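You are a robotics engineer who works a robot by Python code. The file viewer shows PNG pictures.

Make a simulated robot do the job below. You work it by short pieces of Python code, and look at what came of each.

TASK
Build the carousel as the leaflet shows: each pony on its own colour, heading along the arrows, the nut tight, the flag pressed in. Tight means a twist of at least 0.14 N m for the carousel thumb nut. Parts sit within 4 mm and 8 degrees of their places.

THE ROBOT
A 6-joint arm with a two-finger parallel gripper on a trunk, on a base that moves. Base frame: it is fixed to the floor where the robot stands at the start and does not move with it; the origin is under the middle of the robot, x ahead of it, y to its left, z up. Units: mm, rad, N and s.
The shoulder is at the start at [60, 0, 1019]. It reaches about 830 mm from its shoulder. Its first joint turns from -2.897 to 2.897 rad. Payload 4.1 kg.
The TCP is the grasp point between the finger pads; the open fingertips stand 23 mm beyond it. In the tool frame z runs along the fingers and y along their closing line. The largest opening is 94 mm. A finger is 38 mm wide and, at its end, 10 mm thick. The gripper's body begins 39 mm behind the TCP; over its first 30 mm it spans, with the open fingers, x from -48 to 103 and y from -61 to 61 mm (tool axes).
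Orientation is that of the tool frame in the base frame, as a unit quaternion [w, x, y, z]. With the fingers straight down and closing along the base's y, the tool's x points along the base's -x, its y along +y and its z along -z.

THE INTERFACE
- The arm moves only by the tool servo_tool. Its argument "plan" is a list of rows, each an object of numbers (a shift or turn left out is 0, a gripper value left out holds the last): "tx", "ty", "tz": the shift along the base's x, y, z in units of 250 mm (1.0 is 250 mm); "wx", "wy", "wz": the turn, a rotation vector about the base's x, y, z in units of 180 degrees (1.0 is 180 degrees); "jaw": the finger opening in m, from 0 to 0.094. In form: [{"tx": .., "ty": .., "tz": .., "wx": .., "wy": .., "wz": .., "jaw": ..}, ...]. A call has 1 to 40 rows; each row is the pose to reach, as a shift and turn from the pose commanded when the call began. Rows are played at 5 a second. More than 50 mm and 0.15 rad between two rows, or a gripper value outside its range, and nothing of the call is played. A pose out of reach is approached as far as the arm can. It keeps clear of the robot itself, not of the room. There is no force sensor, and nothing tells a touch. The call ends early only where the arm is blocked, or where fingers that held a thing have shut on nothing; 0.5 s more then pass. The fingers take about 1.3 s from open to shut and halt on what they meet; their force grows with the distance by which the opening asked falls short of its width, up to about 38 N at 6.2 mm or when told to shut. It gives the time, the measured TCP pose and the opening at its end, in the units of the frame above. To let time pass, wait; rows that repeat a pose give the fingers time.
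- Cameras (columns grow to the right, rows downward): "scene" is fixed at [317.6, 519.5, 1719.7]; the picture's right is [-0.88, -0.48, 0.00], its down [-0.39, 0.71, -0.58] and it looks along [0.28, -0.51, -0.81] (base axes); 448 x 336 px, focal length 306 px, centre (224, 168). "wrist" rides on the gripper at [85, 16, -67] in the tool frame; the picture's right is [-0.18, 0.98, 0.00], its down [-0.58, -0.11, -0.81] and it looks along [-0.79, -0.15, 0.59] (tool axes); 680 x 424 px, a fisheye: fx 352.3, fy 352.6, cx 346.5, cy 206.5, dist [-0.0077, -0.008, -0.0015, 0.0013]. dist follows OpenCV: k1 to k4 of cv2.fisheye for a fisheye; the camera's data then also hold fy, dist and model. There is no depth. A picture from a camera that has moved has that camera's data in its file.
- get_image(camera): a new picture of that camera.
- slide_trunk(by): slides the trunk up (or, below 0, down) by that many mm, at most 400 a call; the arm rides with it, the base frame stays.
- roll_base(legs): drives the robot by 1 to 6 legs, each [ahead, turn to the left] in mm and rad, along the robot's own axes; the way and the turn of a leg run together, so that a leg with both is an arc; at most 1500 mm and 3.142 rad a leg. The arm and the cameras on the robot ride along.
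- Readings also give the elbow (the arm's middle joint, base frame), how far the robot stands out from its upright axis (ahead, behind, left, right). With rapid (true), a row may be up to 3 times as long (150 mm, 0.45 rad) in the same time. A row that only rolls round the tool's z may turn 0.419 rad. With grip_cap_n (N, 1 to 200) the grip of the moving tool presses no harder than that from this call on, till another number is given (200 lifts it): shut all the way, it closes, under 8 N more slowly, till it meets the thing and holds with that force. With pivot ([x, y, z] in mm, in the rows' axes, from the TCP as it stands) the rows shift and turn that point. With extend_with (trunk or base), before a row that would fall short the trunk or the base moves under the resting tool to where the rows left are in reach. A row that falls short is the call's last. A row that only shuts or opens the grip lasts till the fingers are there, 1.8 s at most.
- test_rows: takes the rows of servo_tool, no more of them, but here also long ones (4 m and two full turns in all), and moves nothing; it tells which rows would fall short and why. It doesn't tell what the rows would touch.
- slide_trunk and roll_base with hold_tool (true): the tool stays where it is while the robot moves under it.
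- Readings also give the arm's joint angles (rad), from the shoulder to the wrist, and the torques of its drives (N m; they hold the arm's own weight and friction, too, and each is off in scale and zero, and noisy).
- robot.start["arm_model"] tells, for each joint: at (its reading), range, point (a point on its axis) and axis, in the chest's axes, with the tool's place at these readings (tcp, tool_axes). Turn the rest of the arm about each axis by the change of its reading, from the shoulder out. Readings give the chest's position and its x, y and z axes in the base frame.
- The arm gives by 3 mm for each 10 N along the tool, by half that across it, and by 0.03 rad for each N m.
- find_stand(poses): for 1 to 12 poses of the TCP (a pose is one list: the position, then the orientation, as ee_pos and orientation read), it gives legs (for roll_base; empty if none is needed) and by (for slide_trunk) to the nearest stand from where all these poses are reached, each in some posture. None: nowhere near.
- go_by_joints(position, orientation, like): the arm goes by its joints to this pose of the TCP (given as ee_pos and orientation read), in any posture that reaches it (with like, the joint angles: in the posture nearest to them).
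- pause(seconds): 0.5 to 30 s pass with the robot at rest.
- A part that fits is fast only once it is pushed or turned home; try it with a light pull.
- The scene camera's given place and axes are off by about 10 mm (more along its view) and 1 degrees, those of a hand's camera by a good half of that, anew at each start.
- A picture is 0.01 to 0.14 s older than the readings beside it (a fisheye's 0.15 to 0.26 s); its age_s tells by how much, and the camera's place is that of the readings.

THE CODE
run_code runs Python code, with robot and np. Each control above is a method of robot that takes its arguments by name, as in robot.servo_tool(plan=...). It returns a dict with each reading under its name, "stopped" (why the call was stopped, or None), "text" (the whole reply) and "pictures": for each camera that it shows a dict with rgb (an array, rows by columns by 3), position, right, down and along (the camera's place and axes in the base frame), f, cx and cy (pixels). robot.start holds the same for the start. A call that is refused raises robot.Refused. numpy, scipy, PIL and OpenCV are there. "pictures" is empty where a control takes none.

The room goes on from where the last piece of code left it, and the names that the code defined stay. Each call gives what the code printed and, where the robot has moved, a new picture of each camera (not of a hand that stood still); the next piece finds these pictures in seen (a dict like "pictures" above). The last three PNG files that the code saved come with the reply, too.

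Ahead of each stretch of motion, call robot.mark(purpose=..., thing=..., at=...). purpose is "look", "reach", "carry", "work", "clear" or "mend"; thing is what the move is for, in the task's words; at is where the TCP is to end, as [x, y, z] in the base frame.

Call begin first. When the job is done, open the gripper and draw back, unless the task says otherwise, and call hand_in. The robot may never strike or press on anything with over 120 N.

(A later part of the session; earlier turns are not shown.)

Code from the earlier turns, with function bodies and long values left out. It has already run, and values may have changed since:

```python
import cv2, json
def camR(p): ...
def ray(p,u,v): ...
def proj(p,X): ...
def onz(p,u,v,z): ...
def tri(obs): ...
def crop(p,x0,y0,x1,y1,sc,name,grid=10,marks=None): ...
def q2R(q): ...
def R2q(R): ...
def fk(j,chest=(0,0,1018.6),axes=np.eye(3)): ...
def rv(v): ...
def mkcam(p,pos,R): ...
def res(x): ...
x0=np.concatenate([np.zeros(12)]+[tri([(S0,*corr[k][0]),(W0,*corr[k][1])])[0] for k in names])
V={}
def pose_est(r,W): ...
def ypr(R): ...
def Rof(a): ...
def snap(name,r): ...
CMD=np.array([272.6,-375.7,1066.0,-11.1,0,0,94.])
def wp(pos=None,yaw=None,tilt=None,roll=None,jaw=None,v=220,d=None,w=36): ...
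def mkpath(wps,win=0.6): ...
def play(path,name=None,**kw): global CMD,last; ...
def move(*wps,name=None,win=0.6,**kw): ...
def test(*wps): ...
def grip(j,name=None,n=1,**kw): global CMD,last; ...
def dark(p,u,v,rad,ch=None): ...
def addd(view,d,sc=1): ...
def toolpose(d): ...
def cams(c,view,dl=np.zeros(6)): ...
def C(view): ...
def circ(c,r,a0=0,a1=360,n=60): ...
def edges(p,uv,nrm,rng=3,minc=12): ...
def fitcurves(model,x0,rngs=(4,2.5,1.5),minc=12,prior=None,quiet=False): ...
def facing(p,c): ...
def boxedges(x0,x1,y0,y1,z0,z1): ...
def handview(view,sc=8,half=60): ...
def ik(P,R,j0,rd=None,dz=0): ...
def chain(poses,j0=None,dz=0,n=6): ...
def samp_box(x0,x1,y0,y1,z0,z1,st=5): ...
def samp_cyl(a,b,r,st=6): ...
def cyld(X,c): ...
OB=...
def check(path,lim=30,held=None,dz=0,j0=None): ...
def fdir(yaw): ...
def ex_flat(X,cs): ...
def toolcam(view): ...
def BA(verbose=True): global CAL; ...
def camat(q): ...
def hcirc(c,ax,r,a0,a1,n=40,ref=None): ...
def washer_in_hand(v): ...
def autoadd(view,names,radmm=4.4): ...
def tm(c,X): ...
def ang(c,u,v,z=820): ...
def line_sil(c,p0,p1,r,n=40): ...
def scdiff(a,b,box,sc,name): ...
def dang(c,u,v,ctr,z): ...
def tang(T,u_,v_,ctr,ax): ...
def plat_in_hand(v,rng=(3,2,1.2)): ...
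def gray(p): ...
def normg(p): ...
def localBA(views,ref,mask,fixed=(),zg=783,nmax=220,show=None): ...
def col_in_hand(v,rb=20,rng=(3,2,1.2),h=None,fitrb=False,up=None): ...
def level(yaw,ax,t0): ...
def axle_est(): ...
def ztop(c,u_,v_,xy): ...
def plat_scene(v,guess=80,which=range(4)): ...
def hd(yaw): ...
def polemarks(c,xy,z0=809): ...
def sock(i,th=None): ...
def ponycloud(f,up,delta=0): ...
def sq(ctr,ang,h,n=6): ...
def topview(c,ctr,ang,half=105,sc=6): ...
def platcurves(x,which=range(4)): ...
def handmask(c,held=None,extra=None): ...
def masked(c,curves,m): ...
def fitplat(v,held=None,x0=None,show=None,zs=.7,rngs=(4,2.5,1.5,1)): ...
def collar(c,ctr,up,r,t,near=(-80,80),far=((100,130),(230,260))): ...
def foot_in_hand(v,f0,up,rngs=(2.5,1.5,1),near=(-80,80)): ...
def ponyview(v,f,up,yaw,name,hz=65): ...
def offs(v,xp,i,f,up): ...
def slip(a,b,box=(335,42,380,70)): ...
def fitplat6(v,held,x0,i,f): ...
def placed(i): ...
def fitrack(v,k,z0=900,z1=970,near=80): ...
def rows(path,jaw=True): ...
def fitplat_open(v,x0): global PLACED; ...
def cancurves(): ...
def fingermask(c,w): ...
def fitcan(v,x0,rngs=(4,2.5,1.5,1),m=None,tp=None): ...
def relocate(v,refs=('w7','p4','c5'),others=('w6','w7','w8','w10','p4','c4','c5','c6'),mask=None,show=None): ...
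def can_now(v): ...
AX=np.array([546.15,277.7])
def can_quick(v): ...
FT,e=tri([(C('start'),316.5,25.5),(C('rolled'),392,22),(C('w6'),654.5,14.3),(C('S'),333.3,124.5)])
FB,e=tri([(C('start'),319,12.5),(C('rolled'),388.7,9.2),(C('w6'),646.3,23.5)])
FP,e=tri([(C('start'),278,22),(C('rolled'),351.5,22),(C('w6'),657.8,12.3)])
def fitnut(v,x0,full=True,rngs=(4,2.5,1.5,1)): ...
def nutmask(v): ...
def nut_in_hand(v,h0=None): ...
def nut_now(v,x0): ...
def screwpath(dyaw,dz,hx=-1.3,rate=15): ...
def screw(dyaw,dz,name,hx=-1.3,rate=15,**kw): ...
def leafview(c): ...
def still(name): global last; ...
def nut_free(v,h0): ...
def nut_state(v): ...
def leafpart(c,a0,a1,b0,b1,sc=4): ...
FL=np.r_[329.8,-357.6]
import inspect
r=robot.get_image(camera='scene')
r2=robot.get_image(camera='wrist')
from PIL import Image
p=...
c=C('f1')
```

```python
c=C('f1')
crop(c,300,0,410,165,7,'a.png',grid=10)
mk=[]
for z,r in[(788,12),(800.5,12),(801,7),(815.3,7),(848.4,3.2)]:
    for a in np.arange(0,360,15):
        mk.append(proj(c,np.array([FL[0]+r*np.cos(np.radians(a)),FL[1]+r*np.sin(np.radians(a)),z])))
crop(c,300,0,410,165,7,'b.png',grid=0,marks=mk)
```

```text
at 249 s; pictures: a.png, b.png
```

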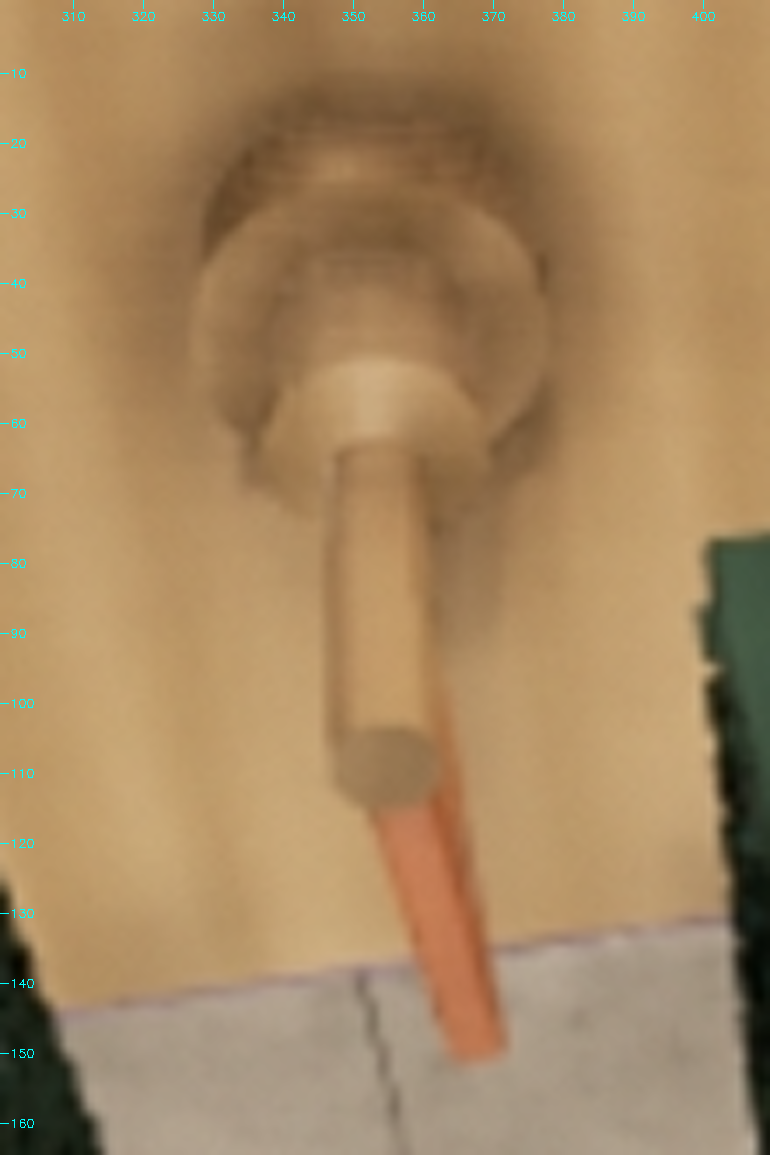

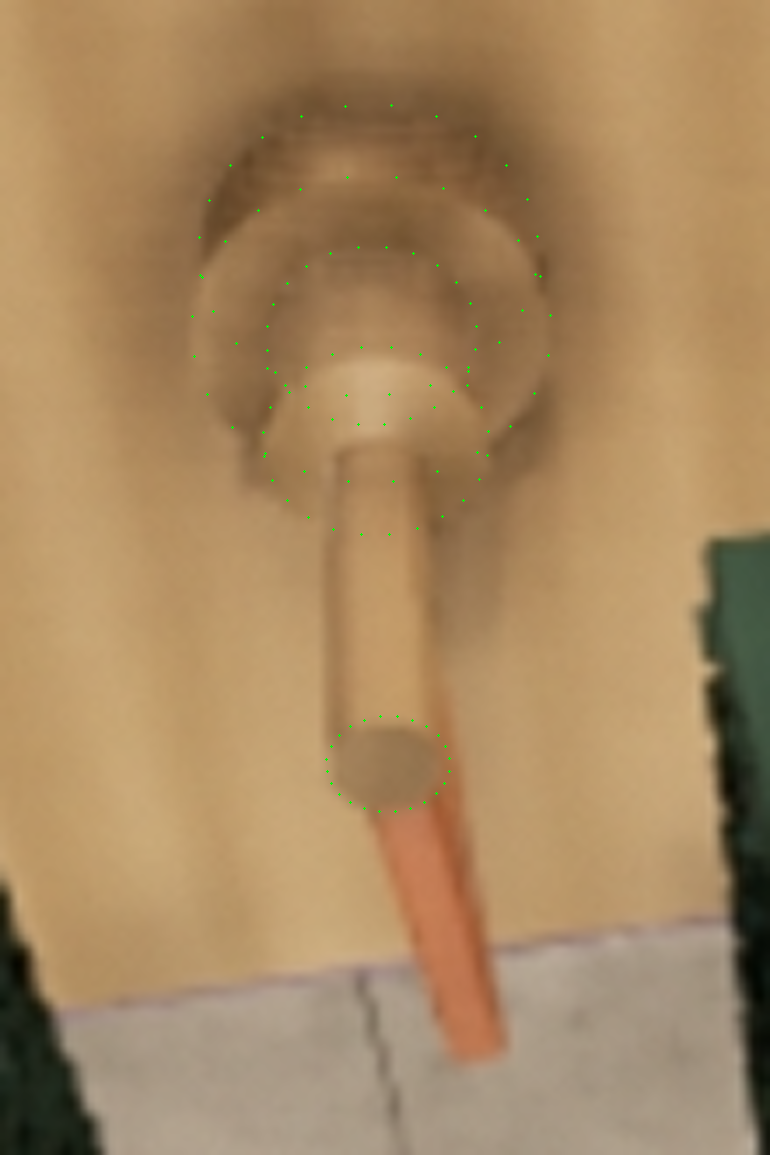

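```python
move(wp([331.0,-357.3,826.2],jaw=28,v=90),name='f2')
still('f3')
c=C('f3')
mk=[]
for z,r in[(788,12),(800.5,12),(801,7),(815.3,7),(848.4,3.0)]:
    for a in np.arange(0,360,15):
        mk.append(proj(c,np.array([FL[0]+r*np.cos(np.radians(a)),FL[1]+r*np.sin(np.radians(a)),z])))
crop(c,270,60,450,270,5,'b.png',grid=10,marks=mk)
print(c['R'].T@(np.r_[FL,801]-c['P']))
```

```text
f2 stopped None width 29.3 clock 250.5
 cmd [ 331.  -357.3  826.2 -102.    -0.     0.    28. ]
 ee  [ 330.6 -358.4  825.6] [-102.02    0.09   -0.07]
 fk  [ 332.41 -357.7   825.08] [-101.93    0.1    -0.13]
 cam [ 331.3  -358.55  826.22] [-101.98    0.21   -0.04]
 j [0.806, 0.894, 0.0, 1.93, -0.009, 0.318, 0.787] tq [0.21, -15.74, -0.26, -2.61, -0.08, 0.14, 0.16] chest [55.0, -4.5, 1143.4]
f3 stopped None width 29.3 clock 251.0
 cmd [ 331.  -357.3  826.2 -102.    -0.     0.    28. ]
 ee  [ 330.5 -358.3  825.6] [-102.02    0.09   -0.07]
 fk  [ 332.66 -358.13  825.89] [-101.93    0.18   -0.05]
 cam [ 331.32 -358.36  826.22] [-101.98    0.21   -0.04]
 j [0.806, 0.892, 0.0, 1.93, -0.009, 0.318, 0.787] tq [0.17, -16.39, -0.58, -2.25, -0.07, 0.27, 0.21] chest [54.9, -4.4, 1143.4]
[ 0.22 -2.21 24.9 ]
at 251 s; pictures: scene, wrist, b.png
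```

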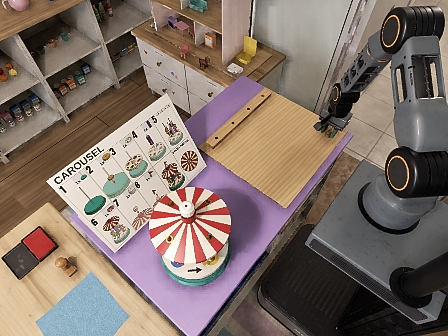

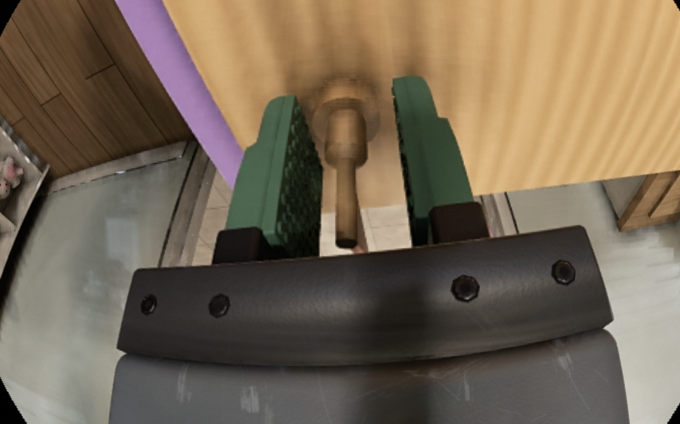

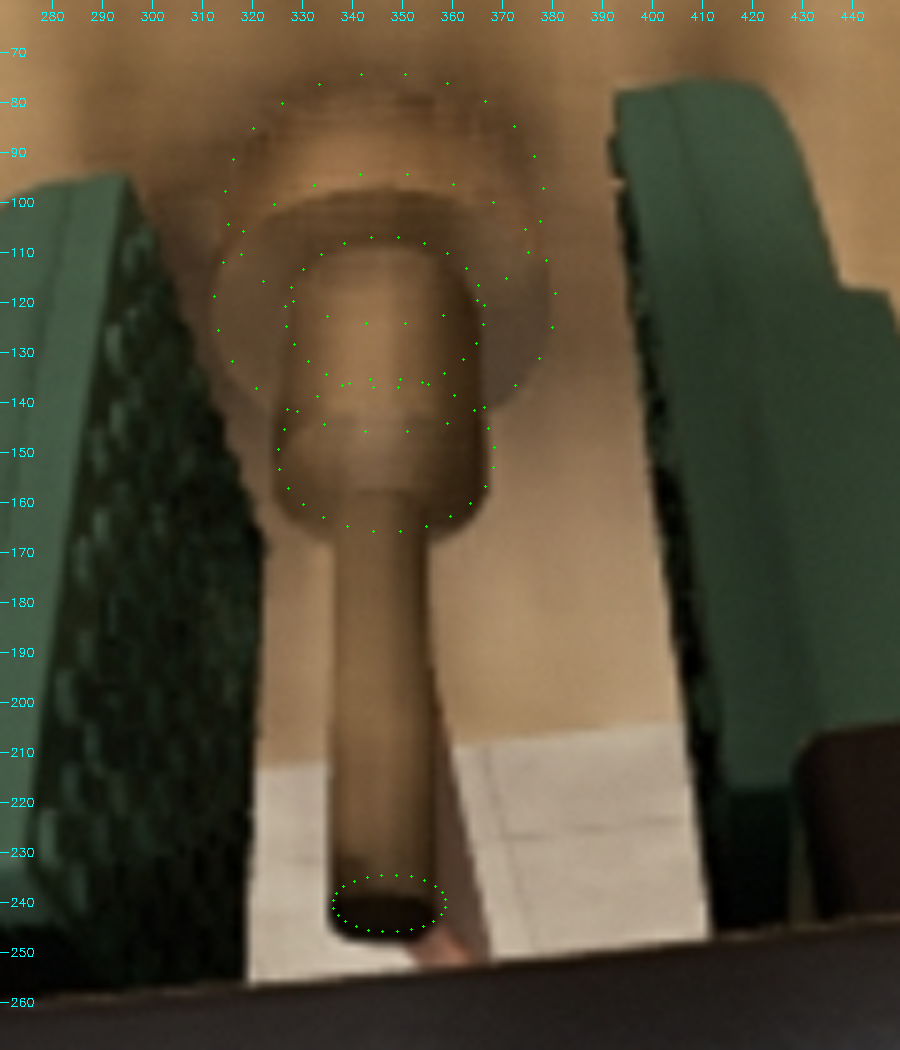

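```python
move(wp([329.1,-357.1,826.2],jaw=21,v=40),name='f4',win=0.2)
grip(0,name='f5',grip_cap_n=200)
still('f6')
c=C('f6')
mk=[]
for z,r in[(788,12),(800.5,12),(801,7),(815.3,7),(848.4,3.0)]:
    for a in np.arange(0,360,15):
        mk.append(proj(c,np.array([FL[0]+r*np.cos(np.radians(a)),FL[1]+r*np.sin(np.radians(a)),z])))
crop(c,270,60,450,270,5,'b.png',grid=10,marks=mk)
print(c['R'].T@(np.r_[FL,801]-c['P']))
```

```text
f4 stopped None width 21.3 clock 252.0
 cmd [ 329.1 -357.1  826.2 -102.    -0.     0.    21. ]
 ee  [ 328.9 -358.1  826.6] [-102.02    0.09   -0.07]
 fk  [ 329.46 -357.57  825.09] [-101.99    0.09   -0.13]
 cam [ 328.25 -359.14  824.58] [-101.93    0.17   -0.07]
 j [0.812, 0.892, 0.0, 1.936, -0.009, 0.314, 0.782] tq [0.39, -16.64, -0.29, -1.9, 0.0, 0.23, 0.16] chest [54.9, -4.4, 1143.4]
f5 stopped None width 12.3 clock 252.6
 cmd [ 329.1 -357.1  826.2 -102.    -0.     0.     0. ]
 ee  [ 330.  -358.2  825.7] [-102.02    0.09   -0.07]
 fk  [ 329.37 -357.39  825.42] [-101.99    0.17   -0.05]
 cam [ 328.99 -357.83  825.25] [-102.03    0.22   -0.08]
 j [0.812, 0.89, 0.0, 1.939, -0.009, 0.311, 0.782] tq [-0.16, -16.15, -0.2, -2.71, -0.09, 0.27, 0.18] chest [55.0, -4.5, 1143.4]
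f6 stopped None width 12.3 clock 253.1
 cmd [ 329.1 -357.1  826.2 -102.    -0.     0.     0. ]
 ee  [ 330.  -358.2  825.7] [-102.02    0.09   -0.07]
 fk  [ 329.27 -357.32  825.45] [-101.99    0.18   -0.05]
 cam [ 328.98 -357.82  825.24] [-102.03    0.21   -0.09]
 j [0.812, 0.89, 0.0, 1.939, -0.009, 0.311, 0.782] tq [0.05, -16.16, -0.43, -2.47, -0.05, 0.24, 0.15] chest [54.9, -4.4, 1143.4]
[ 0.16  0.46 24.46]
at 253 s; pictures: scene, wrist, b.png
```

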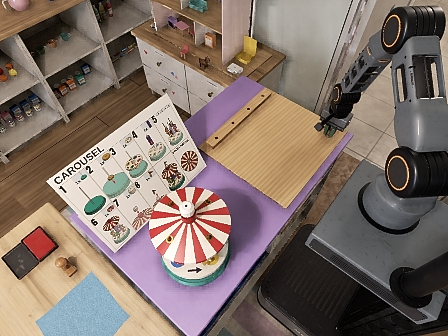

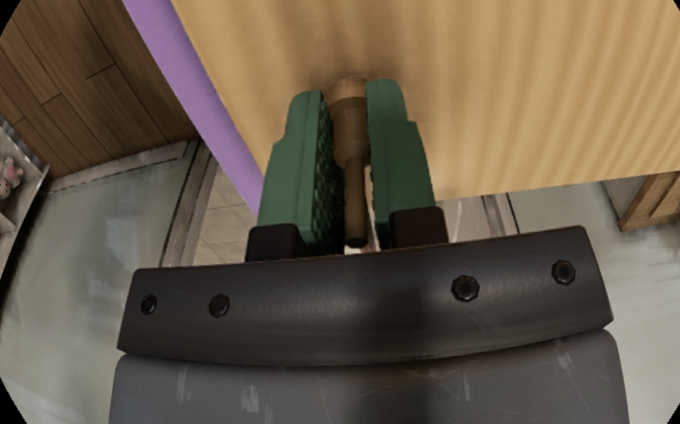

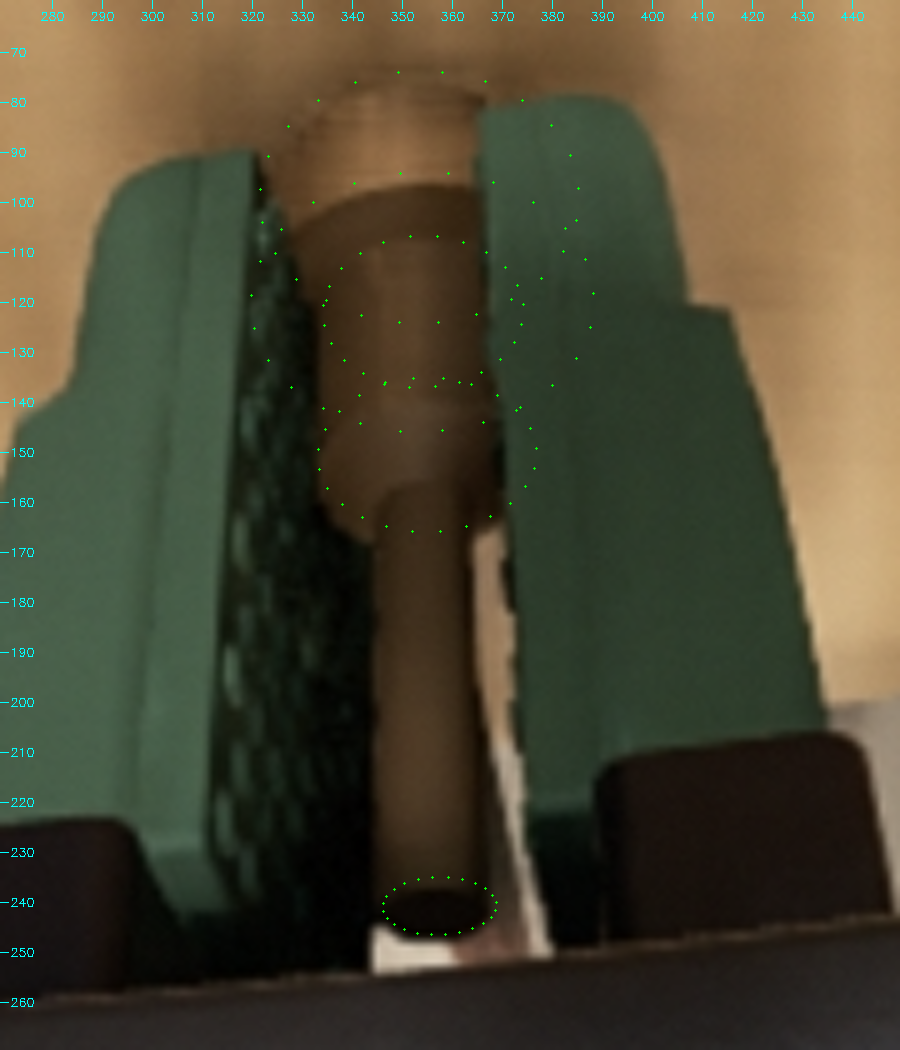

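```python
for k in('flag','pennant'): OB.pop(k,None)
p=mkpath([wp([329.4,-357.1,875],v=85),wp([490,140,1152],yaw=-30,v=240),wp([546.0,277.4,1150],yaw=-13,v=200),wp([546.0,277.4,1128],v=60)])
print(len(p)); t=robot.test_rows(plan=rows(p))['text']; print(t); check(p)
assert 'every row is in reach' in t
robot.mark(purpose='carry',thing='flag',at=[546,277,1107])
play(p,'f7')
still('f8')
c=C('f8')
crop(c,270,10,450,270,4,'b.png',grid=10)
```

```text
24
every row is in reach
rows 24 joint margin 0.20 max step 0.14 end j [-0.79  0.55  1.38  0.    1.21  0.82]
  {('fing', 'tray'): (18.2, 0), ('fing', 'nut'): (22.0, 23)}
f7 stopped None width 12.3 clock 258.3
 cmd [ 546.   277.4 1128.   -13.    -0.     0.     0. ]
 ee  [ 545.5  276.  1128.6] [-13.1  -0.    0. ]
 fk  [ 545.61  276.01 1128.25] [-13.16  -0.01  -0.03]
 cam [ 544.34  275.62 1128.99] [-13.1   -0.01  -0.03]
 j [-0.789, 0.548, 0.0, 1.386, 0.0, 1.208, 0.824] tq [-0.06, -16.79, -0.2, -6.59, -0.1, 0.15, 0.21] chest [55.0, -4.3, 1143.4]
f8 stopped None width 12.3 clock 258.8
 cmd [ 546.   277.4 1128.   -13.    -0.     0.     0. ]
 ee  [ 545.4  276.  1128.5] [-13.1  -0.    0. ]
 fk  [ 545.61  276.11 1128.22] [-13.16  -0.01  -0.03]
 cam [ 544.33  275.62 1128.88] [-13.1   -0.02  -0.03]
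 j [-0.789, 0.548, 0.0, 1.386, 0.0, 1.208, 0.824] tq [-0.08, -16.87, -0.09, -6.82, -0.09, 0.24, 0.21] chest [55.0, -4.2, 1143.4]
at 259 s; pictures: scene, wrist, b.png
```

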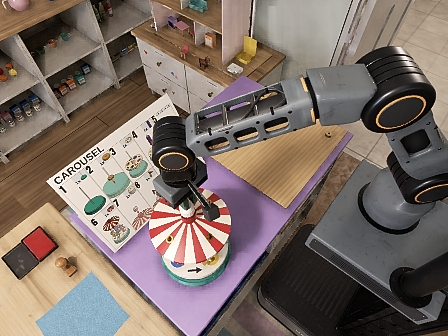

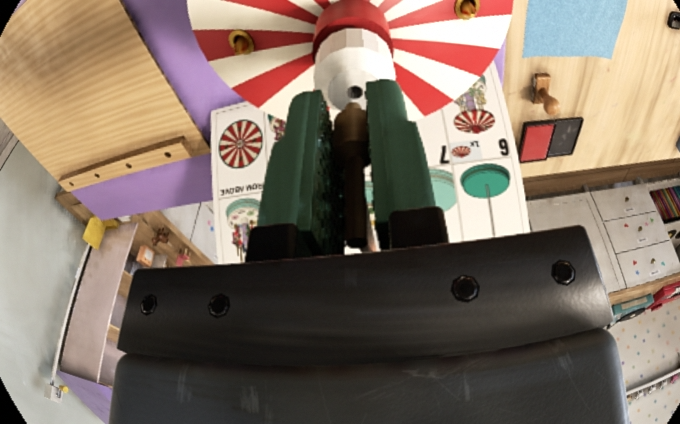

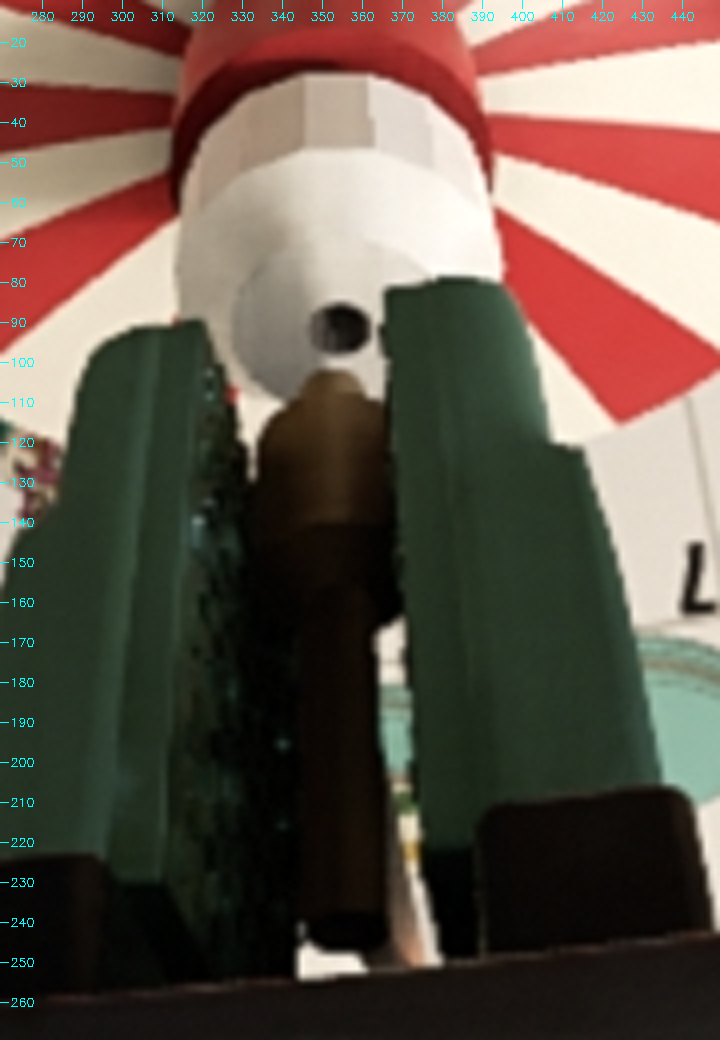

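```python
c=C('f8')
im=c['rgb'].astype(float)
g=(255*(im/255)**0.5).astype(np.uint8)
crop(g,320,60,390,175,9,'a.png',grid=5)
crop(g,325,200,385,260,9,'c.png',grid=5)
def fithole(v,x0,z=1082.4):
    c=C(v)
    def mod(x): return [(c,circ([x[0],x[1],z],x[2],n=30))]
    x=fitcurves(mod,[*x0,3.2],rngs=(4,2.5,1.5,1),minc=5); X=np.r_[x[:2],z]; print('hole',X,'in tool',c['R'].T@(X-c['P'])); return X
x0=onz(c,(353.8,91.5),1082.4); print(x0)
H=fithole('f8',x0[:2])
try:
    o=fitcan('f8',[546,277.6,1051.5,76.8,0,0],rngs=(5,3,2,1),tp=2); print(o[0],o[1])
except Exception as e: print(e)
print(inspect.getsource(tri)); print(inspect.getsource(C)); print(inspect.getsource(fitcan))
```

```text
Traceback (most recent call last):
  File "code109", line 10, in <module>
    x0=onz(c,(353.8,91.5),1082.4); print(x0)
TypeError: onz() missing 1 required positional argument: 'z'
at 259 s; pictures: a.png, c.png
```

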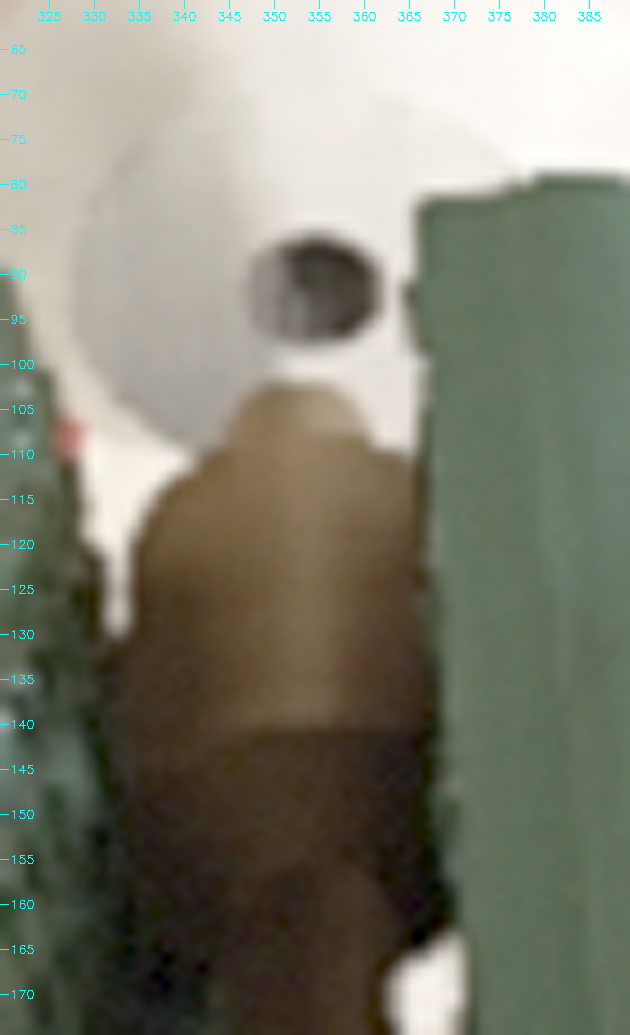

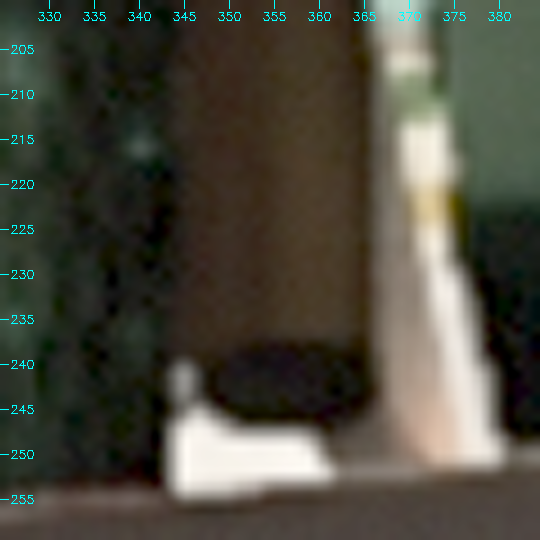

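```python
x0=onz(c,354.3,91.5,1082.4); print(x0)
H=fithole('f8',x0[:2])
try:
    o=fitcan('f8',[546,277.6,1051.5,76.8,0,0],rngs=(5,3,2,1),tp=2); print(o[0],o[1])
except Exception as e: print(e)
# triangulate the flag from f1, f3, f6
def mod(x):
    o=[]
    for v in('f1','f3','f6'):
        cc=C(v); a=facing(cc,[x[0],x[1],800])
        o.append((cc,circ([x[0],x[1],x[2]],x[3],n=30)))
        w=80 if v!='f6' else 25
        o.append((cc,circ([x[0],x[1],x[4]],x[5],a-w,a+w,n=30)))
    return o
x=fitcurves(mod,[329.6,-358,848.4,2.9,800.5,11.8],rngs=(3,2,1.5),minc=3)
for v in('f1','f3','f6'):
    cc=C(v); print(v,cc['R'].T@(np.r_[x[:2],x[4]]-cc['P']),cc['R'].T@(np.r_[x[:2],x[2]]-cc['P']))
```

```text
[ 547.23  276.2  1082.4 ]
  fit n 30 med 0.18 in 0.97 [547.47 276.17   3.13]
hole [ 547.47  276.17 1082.4 ] in tool [-2.08  0.69 46.  ]
  fit n 345 med 0.29 in 0.88 [ 546.33  276.3  1051.85   76.73    0.03    0.04]
    f8 top [ 546.33  276.3  1051.85] bottom [546.31 276.32 981.75] holes at 76.73 in tool [-0.94  0.57 76.56] [  -0.02   -0.07 -100.  ]
[ 546.33  276.3  1051.85   76.73    0.03    0.04] [ 0. -0.  1.]
  fit n 160 med 0.32 in 0.79 [ 329.96 -356.77  849.72    2.81  803.01   11.97]
f1 [ 1.44  1.   77.12] [ 1.3   0.96 30.4 ]
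f3 [ 1.06 -2.23 22.89] [  0.93  -2.28 -23.82]
f6 [ 1.    0.44 22.45] [  0.87   0.38 -24.27]
at 259 s; pictures: none, as the robot has not moved
```

```python
tiles=[];names=[]
for v in V:
    if v in('f7','f8'): continue
    try: cc=C(v)
    except Exception as e: continue
    X=np.array([329.9,-357.2,820.]); d=X-cc['position']; 
    if d@cc['along']/np.linalg.norm(d)<0.4: continue
    u=proj(cc,X)
    if 15<u[0]<665 and 15<u[1]<260 and np.linalg.norm(d)<330:
        print(v,np.round(u),np.round(np.linalg.norm(d)),np.round(d/np.linalg.norm(d),2)); names.append(v)
        s=int(352*42/np.linalg.norm(d)); im=cv2.copyMakeBorder(cc['rgb'],150,150,150,150,0)
        t=cv2.resize(im[int(u[1])+150-s:int(u[1])+150+s,int(u[0])+150-s:int(u[0])+150+s],(300,300),interpolation=cv2.INTER_CUBIC).copy()
        cv2.putText(t,v,(5,20),0,0.7,(0,255,255),2); tiles.append(t)
while len(tiles)%5: tiles.append(np.zeros((300,300,3),np.uint8))
Image.fromarray(np.vstack([np.hstack(tiles[i:i+5]) for i in range(0,len(tiles),5)])).save('a.png')
```

```text
f0 [353.  68.] 152.0 [-0.18 -0.49 -0.85]
f1 [353.  67.] 152.0 [-0.18 -0.49 -0.85]
f2 [347. 162.] 110.0 [-0.28 -0.67 -0.68]
f3 [347. 161.] 110.0 [-0.28 -0.67 -0.69]
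f4 [355. 160.] 109.0 [-0.26 -0.68 -0.69]
f5 [355. 161.] 110.0 [-0.26 -0.68 -0.69]
f6 [355. 161.] 110.0 [-0.26 -0.68 -0.69]
at 259 s; pictures: a.png
```

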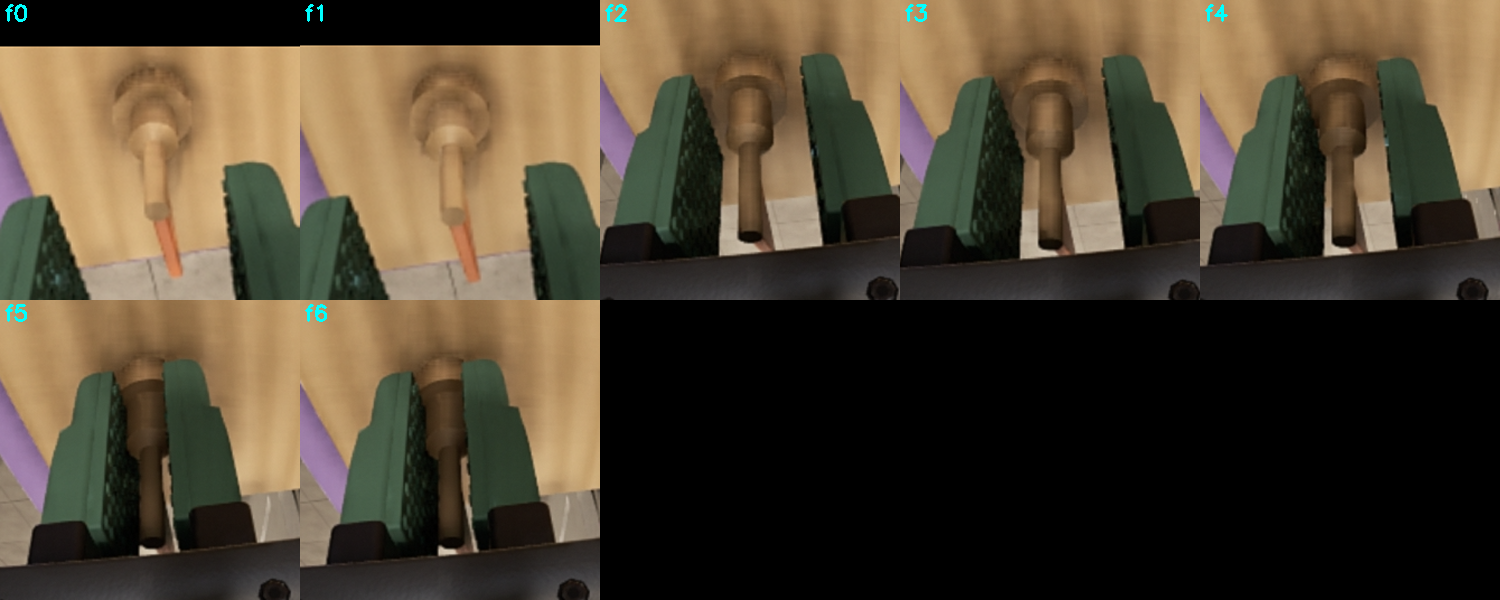

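```python
tiles=[];names=[]
for v in V:
    if v[0]=='f': continue
    try: cc=C(v)
    except Exception as e: continue
    X=np.array([329.9,-357.2,820.]); d=X-cc['position']; 
    if d@cc['along']/np.linalg.norm(d)<0.3: continue
    u=proj(cc,X)
    if 10<u[0]<670 and 10<u[1]<415 and (u[1]<250 or u[0]<125 or u[0]>615) and np.linalg.norm(d)<520:
        print(v,np.round(u),np.round(np.linalg.norm(d)),np.round(d/np.linalg.norm(d),2)); names.append(v)
        s=int(352*42/np.linalg.norm(d)); im=cv2.copyMakeBorder(cc['rgb'],150,150,150,150,0)
        t=cv2.resize(im[int(u[1])+150-s:int(u[1])+150+s,int(u[0])+150-s:int(u[0])+150+s],(300,300),interpolation=cv2.INTER_CUBIC).copy()
        cv2.putText(t,v,(5,20),0,0.7,(0,255,255),2); tiles.append(t)
while len(tiles)%5: tiles.append(np.zeros((300,300,3),np.uint8))
Image.fromarray(np.vstack([np.hstack(tiles[i:i+5]) for i in range(0,len(tiles),5)])).save('a.png')
```

```text
start [319.  14.] 343.0 [ 0.36 -0.14 -0.92]
rolled [389.  11.] 343.0 [ 0.39 -0.03 -0.92]
at 259 s; pictures: a.png
```

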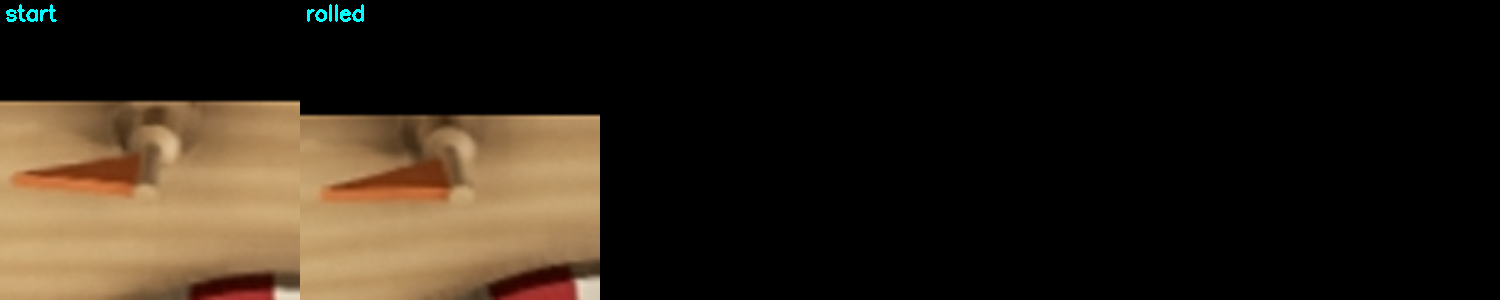

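```python
T=toolcam('f8')
def onx(u,v,x):
    o,d=ray(T,u,v); return o+d*(x-o[0])/d[0]
for xx in (0.16,0.6,1.0):
    print(xx,'peg mid',onx(352.8,107.5,xx),'tip edge',onx(352.3,101.8,xx+2.6),'barrel bottom',onx(352.5,107.5,xx+7),'mast top',onx(356.3,242.3,xx), 'peg w',onx(344.6,108.5,xx),onx(361,108,xx))
PEG=np.array([0.6,0.25,36.])
c=C('f8'); Ht=np.array([-1.9,0.69,45.8])
print(c['R']@(Ht-PEG))
```

```text
0.16 peg mid [ 0.16  0.18 33.03] tip edge [ 2.76  0.47 33.08] barrel bottom [ 7.16  1.18 23.91] mast top [  0.16   0.15 -23.45] peg w [ 0.16 -2.88 33.18] [ 0.16  3.19 32.  ]
0.6 peg mid [ 0.6   0.25 32.46] tip edge [ 3.2   0.54 32.49] barrel bottom [ 7.6   1.24 23.34] mast top [  0.6    0.22 -23.71] peg w [ 0.6  -2.79 32.61] [ 0.6   3.24 31.44]
1.0 peg mid [ 1.    0.31 31.93] tip edge [ 3.6   0.6  31.95] barrel bottom [ 8.    1.31 22.82] mast top [  1.     0.28 -23.95] peg w [ 1.   -2.72 32.08] [ 1.    3.29 30.92]
[ 2.53 -0.14 -9.8 ]
at 259 s; pictures: none, as the robot has not moved
```

```python
move(wp([548.1,277.1,1118.5],v=40),name='f9',win=0.4)
still('f10')
def meas(v):
    c=C(v)
    o=fitcan(v,[546.2,277,1051.5,76.8,0,0],rngs=(5,3,2,1),tp=2)
    z=o[0][2]+30.8
    H=fithole(v,o[0][:2]+[0.9,-0.1],z)
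    g=(255*(c['rgb']/255)**0.6).astype(np.uint8)
    mk=proj(c,tm(c,circ([0.6,0.25,(c['R'].T@(H-c['P']))[2]],3.0,n=24)))
    crop(g,315,60,395,150,10,'a.png',grid=5,marks=mk)
    return o,H
o,H=meas('f10')
```

```text
f9 stopped None width 12.3 clock 259.8
 cmd [ 548.1  277.1 1118.5  -13.    -0.     0.     0. ]
 ee  [ 547.8  274.7 1119.4] [-13.1  -0.    0. ]
 fk  [ 548.07  276.91 1118.68] [-13.08  -0.09   0.04]
 cam [ 548.81  275.2  1118.68] [-13.1    0.01   0.13]
 j [-0.787, 0.565, 0.0, 1.388, 0.002, 1.189, 0.82] tq [0.3, -17.19, -0.42, -6.05, -0.09, 0.23, 0.18] chest [55.0, -4.2, 1143.4]
f10 stopped None width 12.3 clock 260.3
 cmd [ 548.1  277.1 1118.5  -13.    -0.     0.     0. ]
 ee  [ 547.7  274.6 1119.6] [-13.1  -0.    0. ]
 fk  [ 548.11  276.44 1118.72] [-13.04  -0.05  -0.07]
 cam [ 548.6   275.09 1118.88] [-13.1    0.01   0.12]
 j [-0.787, 0.565, 0.0, 1.388, 0.0, 1.19, 0.82] tq [-0.05, -17.24, -0.41, -6.63, -0.05, 0.27, 0.2] chest [55.0, -4.3, 1143.4]
  fit n 346 med 0.29 in 0.9 [ 546.12  275.92 1051.64   76.82    0.07    0.04]
    f10 top [ 546.12  275.92 1051.64] bottom [546.09 275.97 981.54] holes at 76.82 in tool [ 1.95 -0.33 67.29] [  -0.01   -0.07 -100.  ]
  fit n 27 med 0.2 in 0.89 [547.15 275.78   3.22]
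hole [ 547.15  275.78 1082.44] in tool [ 0.93 -0.23 36.49]
at 260 s; pictures: scene, wrist, a.png
```

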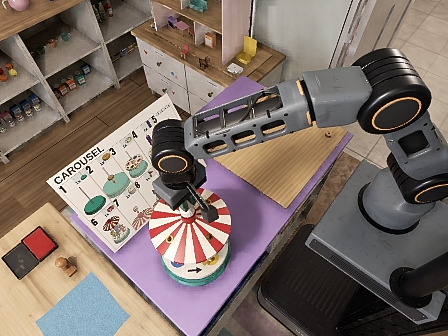

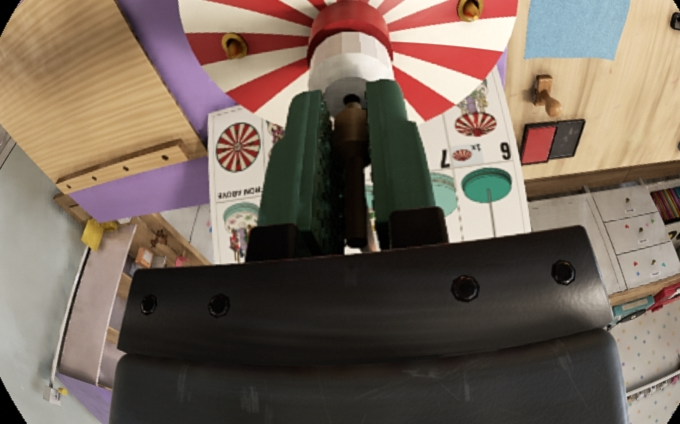

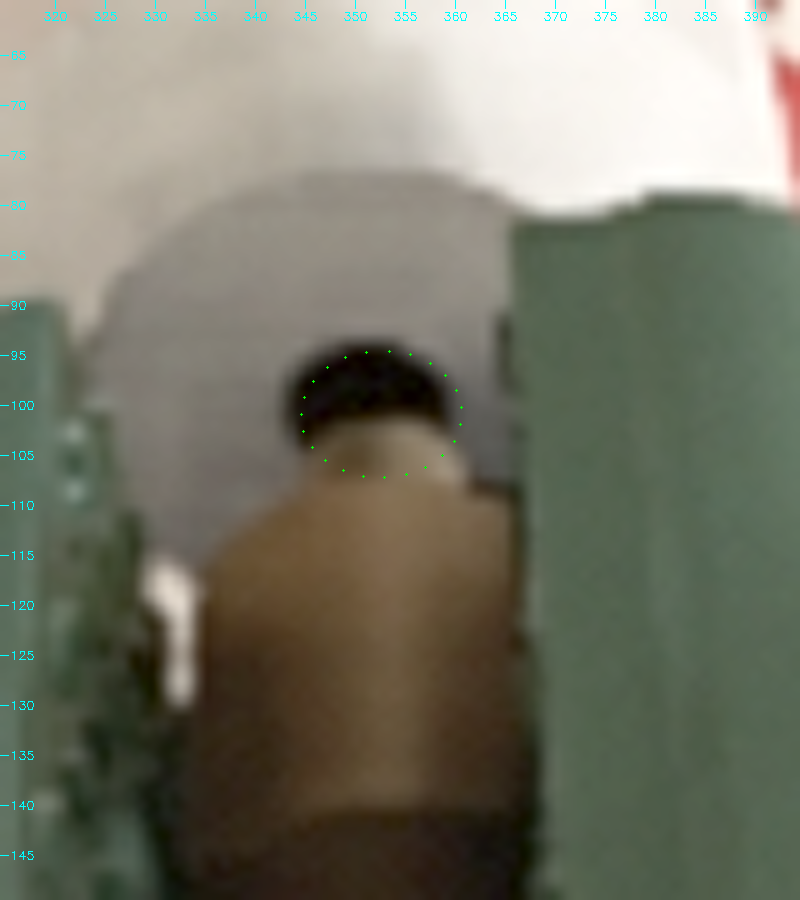

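```python
move(wp([547.7,276.6,1111.8],v=25),name='f11',win=0.4)
still('f12')
def meas2(v):
    c=C(v)
    o=fitcan(v,[546.2,276.5,1051.5,76.8,0,0],rngs=(5,3,2,1),tp=2)
    H=o[0][:3]+[1.03,-0.14,30.8]; Ht=c['R'].T@(H-c['P']); print('hole (by canopy) in tool',Ht)
    g=(255*(c['rgb']/255)**0.6).astype(np.uint8)
    mk=np.vstack([proj(c,circ(H,3.2,n=16)),proj(c,circ(H,10.9,n=40))])
    crop(g,305,70,405,260,6,'a.png',grid=10,marks=mk)
    return o,Ht
o,Ht=meas2('f12')
```

```text
f11 stopped None width 12.3 clock 261.4
 cmd [ 547.7  276.6 1111.8  -13.    -0.     0.     0. ]
 ee  [ 549.2  275.1 1112.2] [-13.1   -0.11  -0.01]
 fk  [ 547.94  276.05 1111.54] [-13.15  -0.2   -0.01]
 cam [ 547.06  277.6  1112.66] [-13.    -0.15   0.06]
 j [-0.785, 0.571, 0.0, 1.4, 0.003, 1.173, 0.819] tq [1.41, -16.58, -0.14, -6.98, -0.33, 0.11, 0.18] chest [54.9, -4.1, 1143.3]
f12 stopped None width 12.3 clock 261.9
 cmd [ 547.7  276.6 1111.8  -13.    -0.     0.     0. ]
 ee  [ 549.2  275.1 1112.3] [-13.1   -0.11  -0.01]
 fk  [ 547.74  276.05 1111.72] [-13.15  -0.2   -0.01]
 cam [ 547.09  277.62 1112.68] [-13.    -0.13   0.09]
 j [-0.785, 0.571, 0.0, 1.4, 0.003, 1.173, 0.819] tq [1.26, -17.29, -0.65, -7.36, -0.44, 0.01, 0.22] chest [54.7, -4.1, 1143.4]
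  fit n 344 med 0.3 in 0.9 [ 546.84  276.57 1051.62   76.75    0.07    0.08]
    f12 top [ 546.84  276.57 1051.62] bottom [546.79 276.62 981.52] holes at 76.75 in tool [ 0.96  0.13 60.42] [   0.18   -0.02 -100.  ]
hole (by canopy) in tool [ 0.01  0.23 29.61]
at 262 s; pictures: scene, wrist, a.png
```

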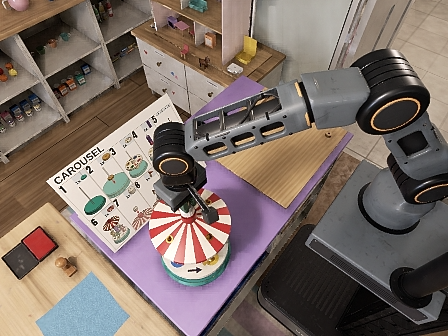

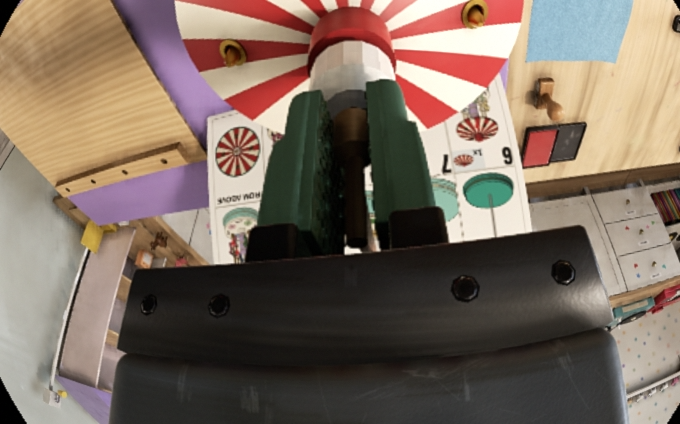

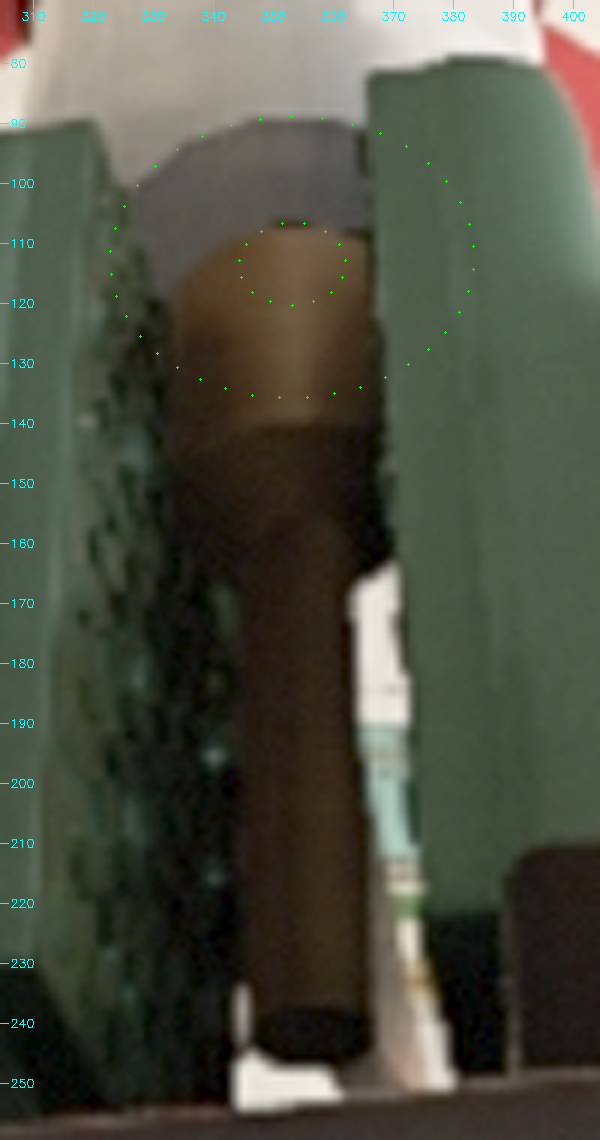

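```python
robot.mark(purpose='work',thing='flag',at=[547,277,1106])
move(wp([547.2,277.1,1099.0],v=16),name='f13',win=0.4)
still('f14')
o,Ht=meas2('f14')
```

```text
f13 stopped None width 12.3 clock 263.3
 cmd [ 547.2  277.1 1099.   -13.    -0.     0.     0. ]
 ee  [ 546.2  275.8 1107.4] [-12.97   0.09   0.24]
 fk  [ 546.58  276.2  1106.86] [-13.2    0.2    0.33]
 cam [ 545.9   276.09 1108.14] [-13.06   0.29   0.32]
 j [-0.787, 0.574, 0.0, 1.41, 0.002, 1.152, 0.822] tq [1.24, -7.75, -0.53, -0.49, -0.46, 0.08, 0.18] chest [53.3, -5.1, 1142.7]
f14 stopped None width 12.3 clock 263.8
 cmd [ 547.2  277.1 1099.   -13.    -0.     0.     0. ]
 ee  [ 546.2  275.7 1107.4] [-12.97   0.09   0.24]
 fk  [ 546.68  276.19 1107.71] [-13.2    0.28   0.42]
 cam [ 545.89  276.08 1108.13] [-13.07   0.28   0.32]
 j [-0.787, 0.572, 0.0, 1.41, 0.002, 1.152, 0.822] tq [1.23, -7.86, -0.52, -0.81, -0.42, 0.02, 0.16] chest [53.3, -5.1, 1142.5]
  fit n 342 med 0.28 in 0.88 [ 546.22  276.1  1051.38   76.73    0.15    0.02]
    f14 top [ 546.22  276.1  1051.38] bottom [546.21 276.2  981.28] holes at 76.73 in tool [ 0.43 -0.36 56.35] [  -0.46    0.46 -100.  ]
hole (by canopy) in tool [-0.73 -0.08 25.55]
at 264 s; pictures: scene, wrist, a.png
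```

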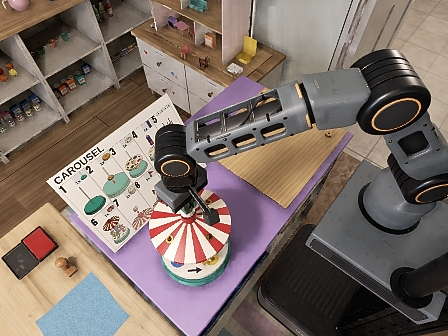

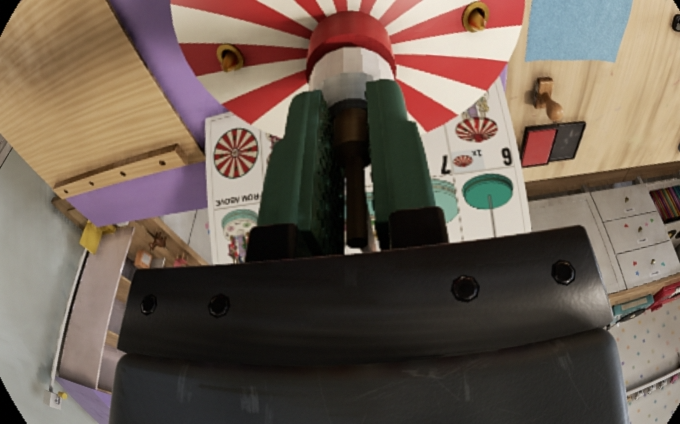

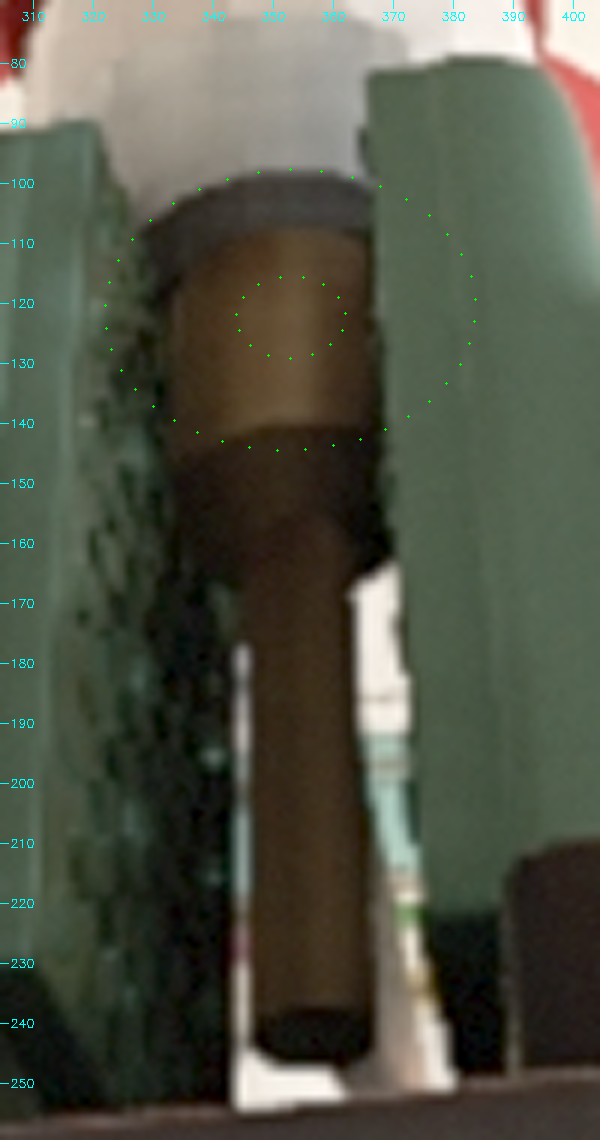

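```python
for v in('f6','f8','f10','f12','f14'):
    im=C(v)['rgb'].astype(float)
    print(v)
    for r_ in range(94,112): print('  ',r_,im[r_,350:356].mean(0).round(),end=';')
    print()
for xx in(-0.7,0,0.6):
    print(xx,onx(352.5,98.3,xx+10.9),onx(352.5,107.5,xx+7),onx(352.5,107.5,xx+6.8))
g=(255*(C('f14')['rgb']/255)**0.55).astype(np.uint8)
crop(g,315,80,385,150,12,'a.png',grid=5)
# barrel radius from f3
cc=C('f3')
def mod(x): return line_sil(cc,[x[0],-357.6,806],[x[0],-357.6,815],x[1],n=15)
fitcurves(mod,[329.6,7],rngs=(3,2,1.5),minc=3)
```

```text
f6
   94 [139. 103.  68.];   95 [138. 104.  70.];   96 [114.  85.  54.];   97 [81. 56. 30.];   98 [71. 50. 26.];   99 [70. 50. 27.];   100 [70. 50. 28.];   101 [68. 48. 27.];   102 [68. 48. 27.];   103 [68. 47. 27.];   104 [67. 47. 26.];   105 [65. 46. 24.];   106 [66. 47. 26.];   107 [70. 50. 28.];   108 [78. 56. 35.];   109 [82. 61. 39.];   110 [81. 60. 38.];   111 [82. 61. 38.];
f8
   94 [55. 50. 44.];   95 [56. 51. 45.];   96 [56. 51. 45.];   97 [71. 65. 58.];   98 [116. 110. 100.];   99 [160. 152. 142.];   100 [188. 179. 166.];   101 [180. 170. 155.];   102 [128. 114.  96.];   103 [89. 71. 49.];   104 [88. 67. 43.];   105 [91. 70. 45.];   106 [92. 70. 45.];   107 [90. 68. 43.];   108 [87. 64. 40.];   109 [85. 62. 38.];   110 [84. 62. 38.];   111 [81. 59. 35.];
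f10
   94 [33. 30. 25.];   95 [9. 7. 5.];   96 [3. 2. 1.];   97 [2. 1. 0.];   98 [3. 2. 1.];   99 [2. 1. 0.];   100 [4. 2. 0.];   101 [16. 10.  3.];   102 [44. 36. 24.];   103 [62. 51. 35.];   104 [63. 50. 33.];   105 [62. 48. 30.];   106 [63. 48. 29.];   107 [69. 51. 31.];   108 [78. 58. 36.];   109 [82. 61. 38.];   110 [83. 60. 37.];   111 [82. 60. 36.];
f12
   94 [56. 52. 46.];   95 [56. 52. 47.];   96 [55. 51. 46.];   97 [52. 49. 44.];   98 [48. 45. 40.];   99 [45. 42. 38.];   100 [44. 42. 38.];   101 [44. 41. 37.];   102 [43. 40. 36.];   103 [43. 40. 36.];   104 [43. 40. 35.];   105 [43. 40. 35.];   106 [37. 31. 25.];   107 [33. 22. 12.];   108 [56. 40. 26.];   109 [66. 48. 30.];   110 [67. 48. 28.];   111 [66. 47. 28.];
f14
   94 [106. 104.  96.];   95 [107. 105.  98.];   96 [107. 104.  96.];   97 [100.  97.  91.];   98 [64. 61. 56.];   99 [38. 36. 32.];   100 [28. 25. 21.];   101 [27. 24. 21.];   102 [26. 24. 21.];   103 [27. 26. 22.];   104 [28. 28. 23.];   105 [28. 26. 22.];   106 [27. 24. 20.];   107 [28. 23. 17.];   108 [35. 27. 17.];   109 [38. 27. 15.];   110 [40. 28. 14.];   111 [42. 28. 14.];
-0.7 [10.2   1.75 24.96] [ 6.3   1.04 25.04] [ 6.1   1.01 25.3 ]
0 [10.9   1.86 24.  ] [ 7.    1.15 24.12] [ 6.8   1.12 24.38]
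0.6 [11.5   1.95 23.17] [ 7.6   1.24 23.34] [ 7.4   1.21 23.6 ]
  fit n 30 med 0.28 in 0.83 [329.37   6.95]
at 264 s; pictures: a.png
```

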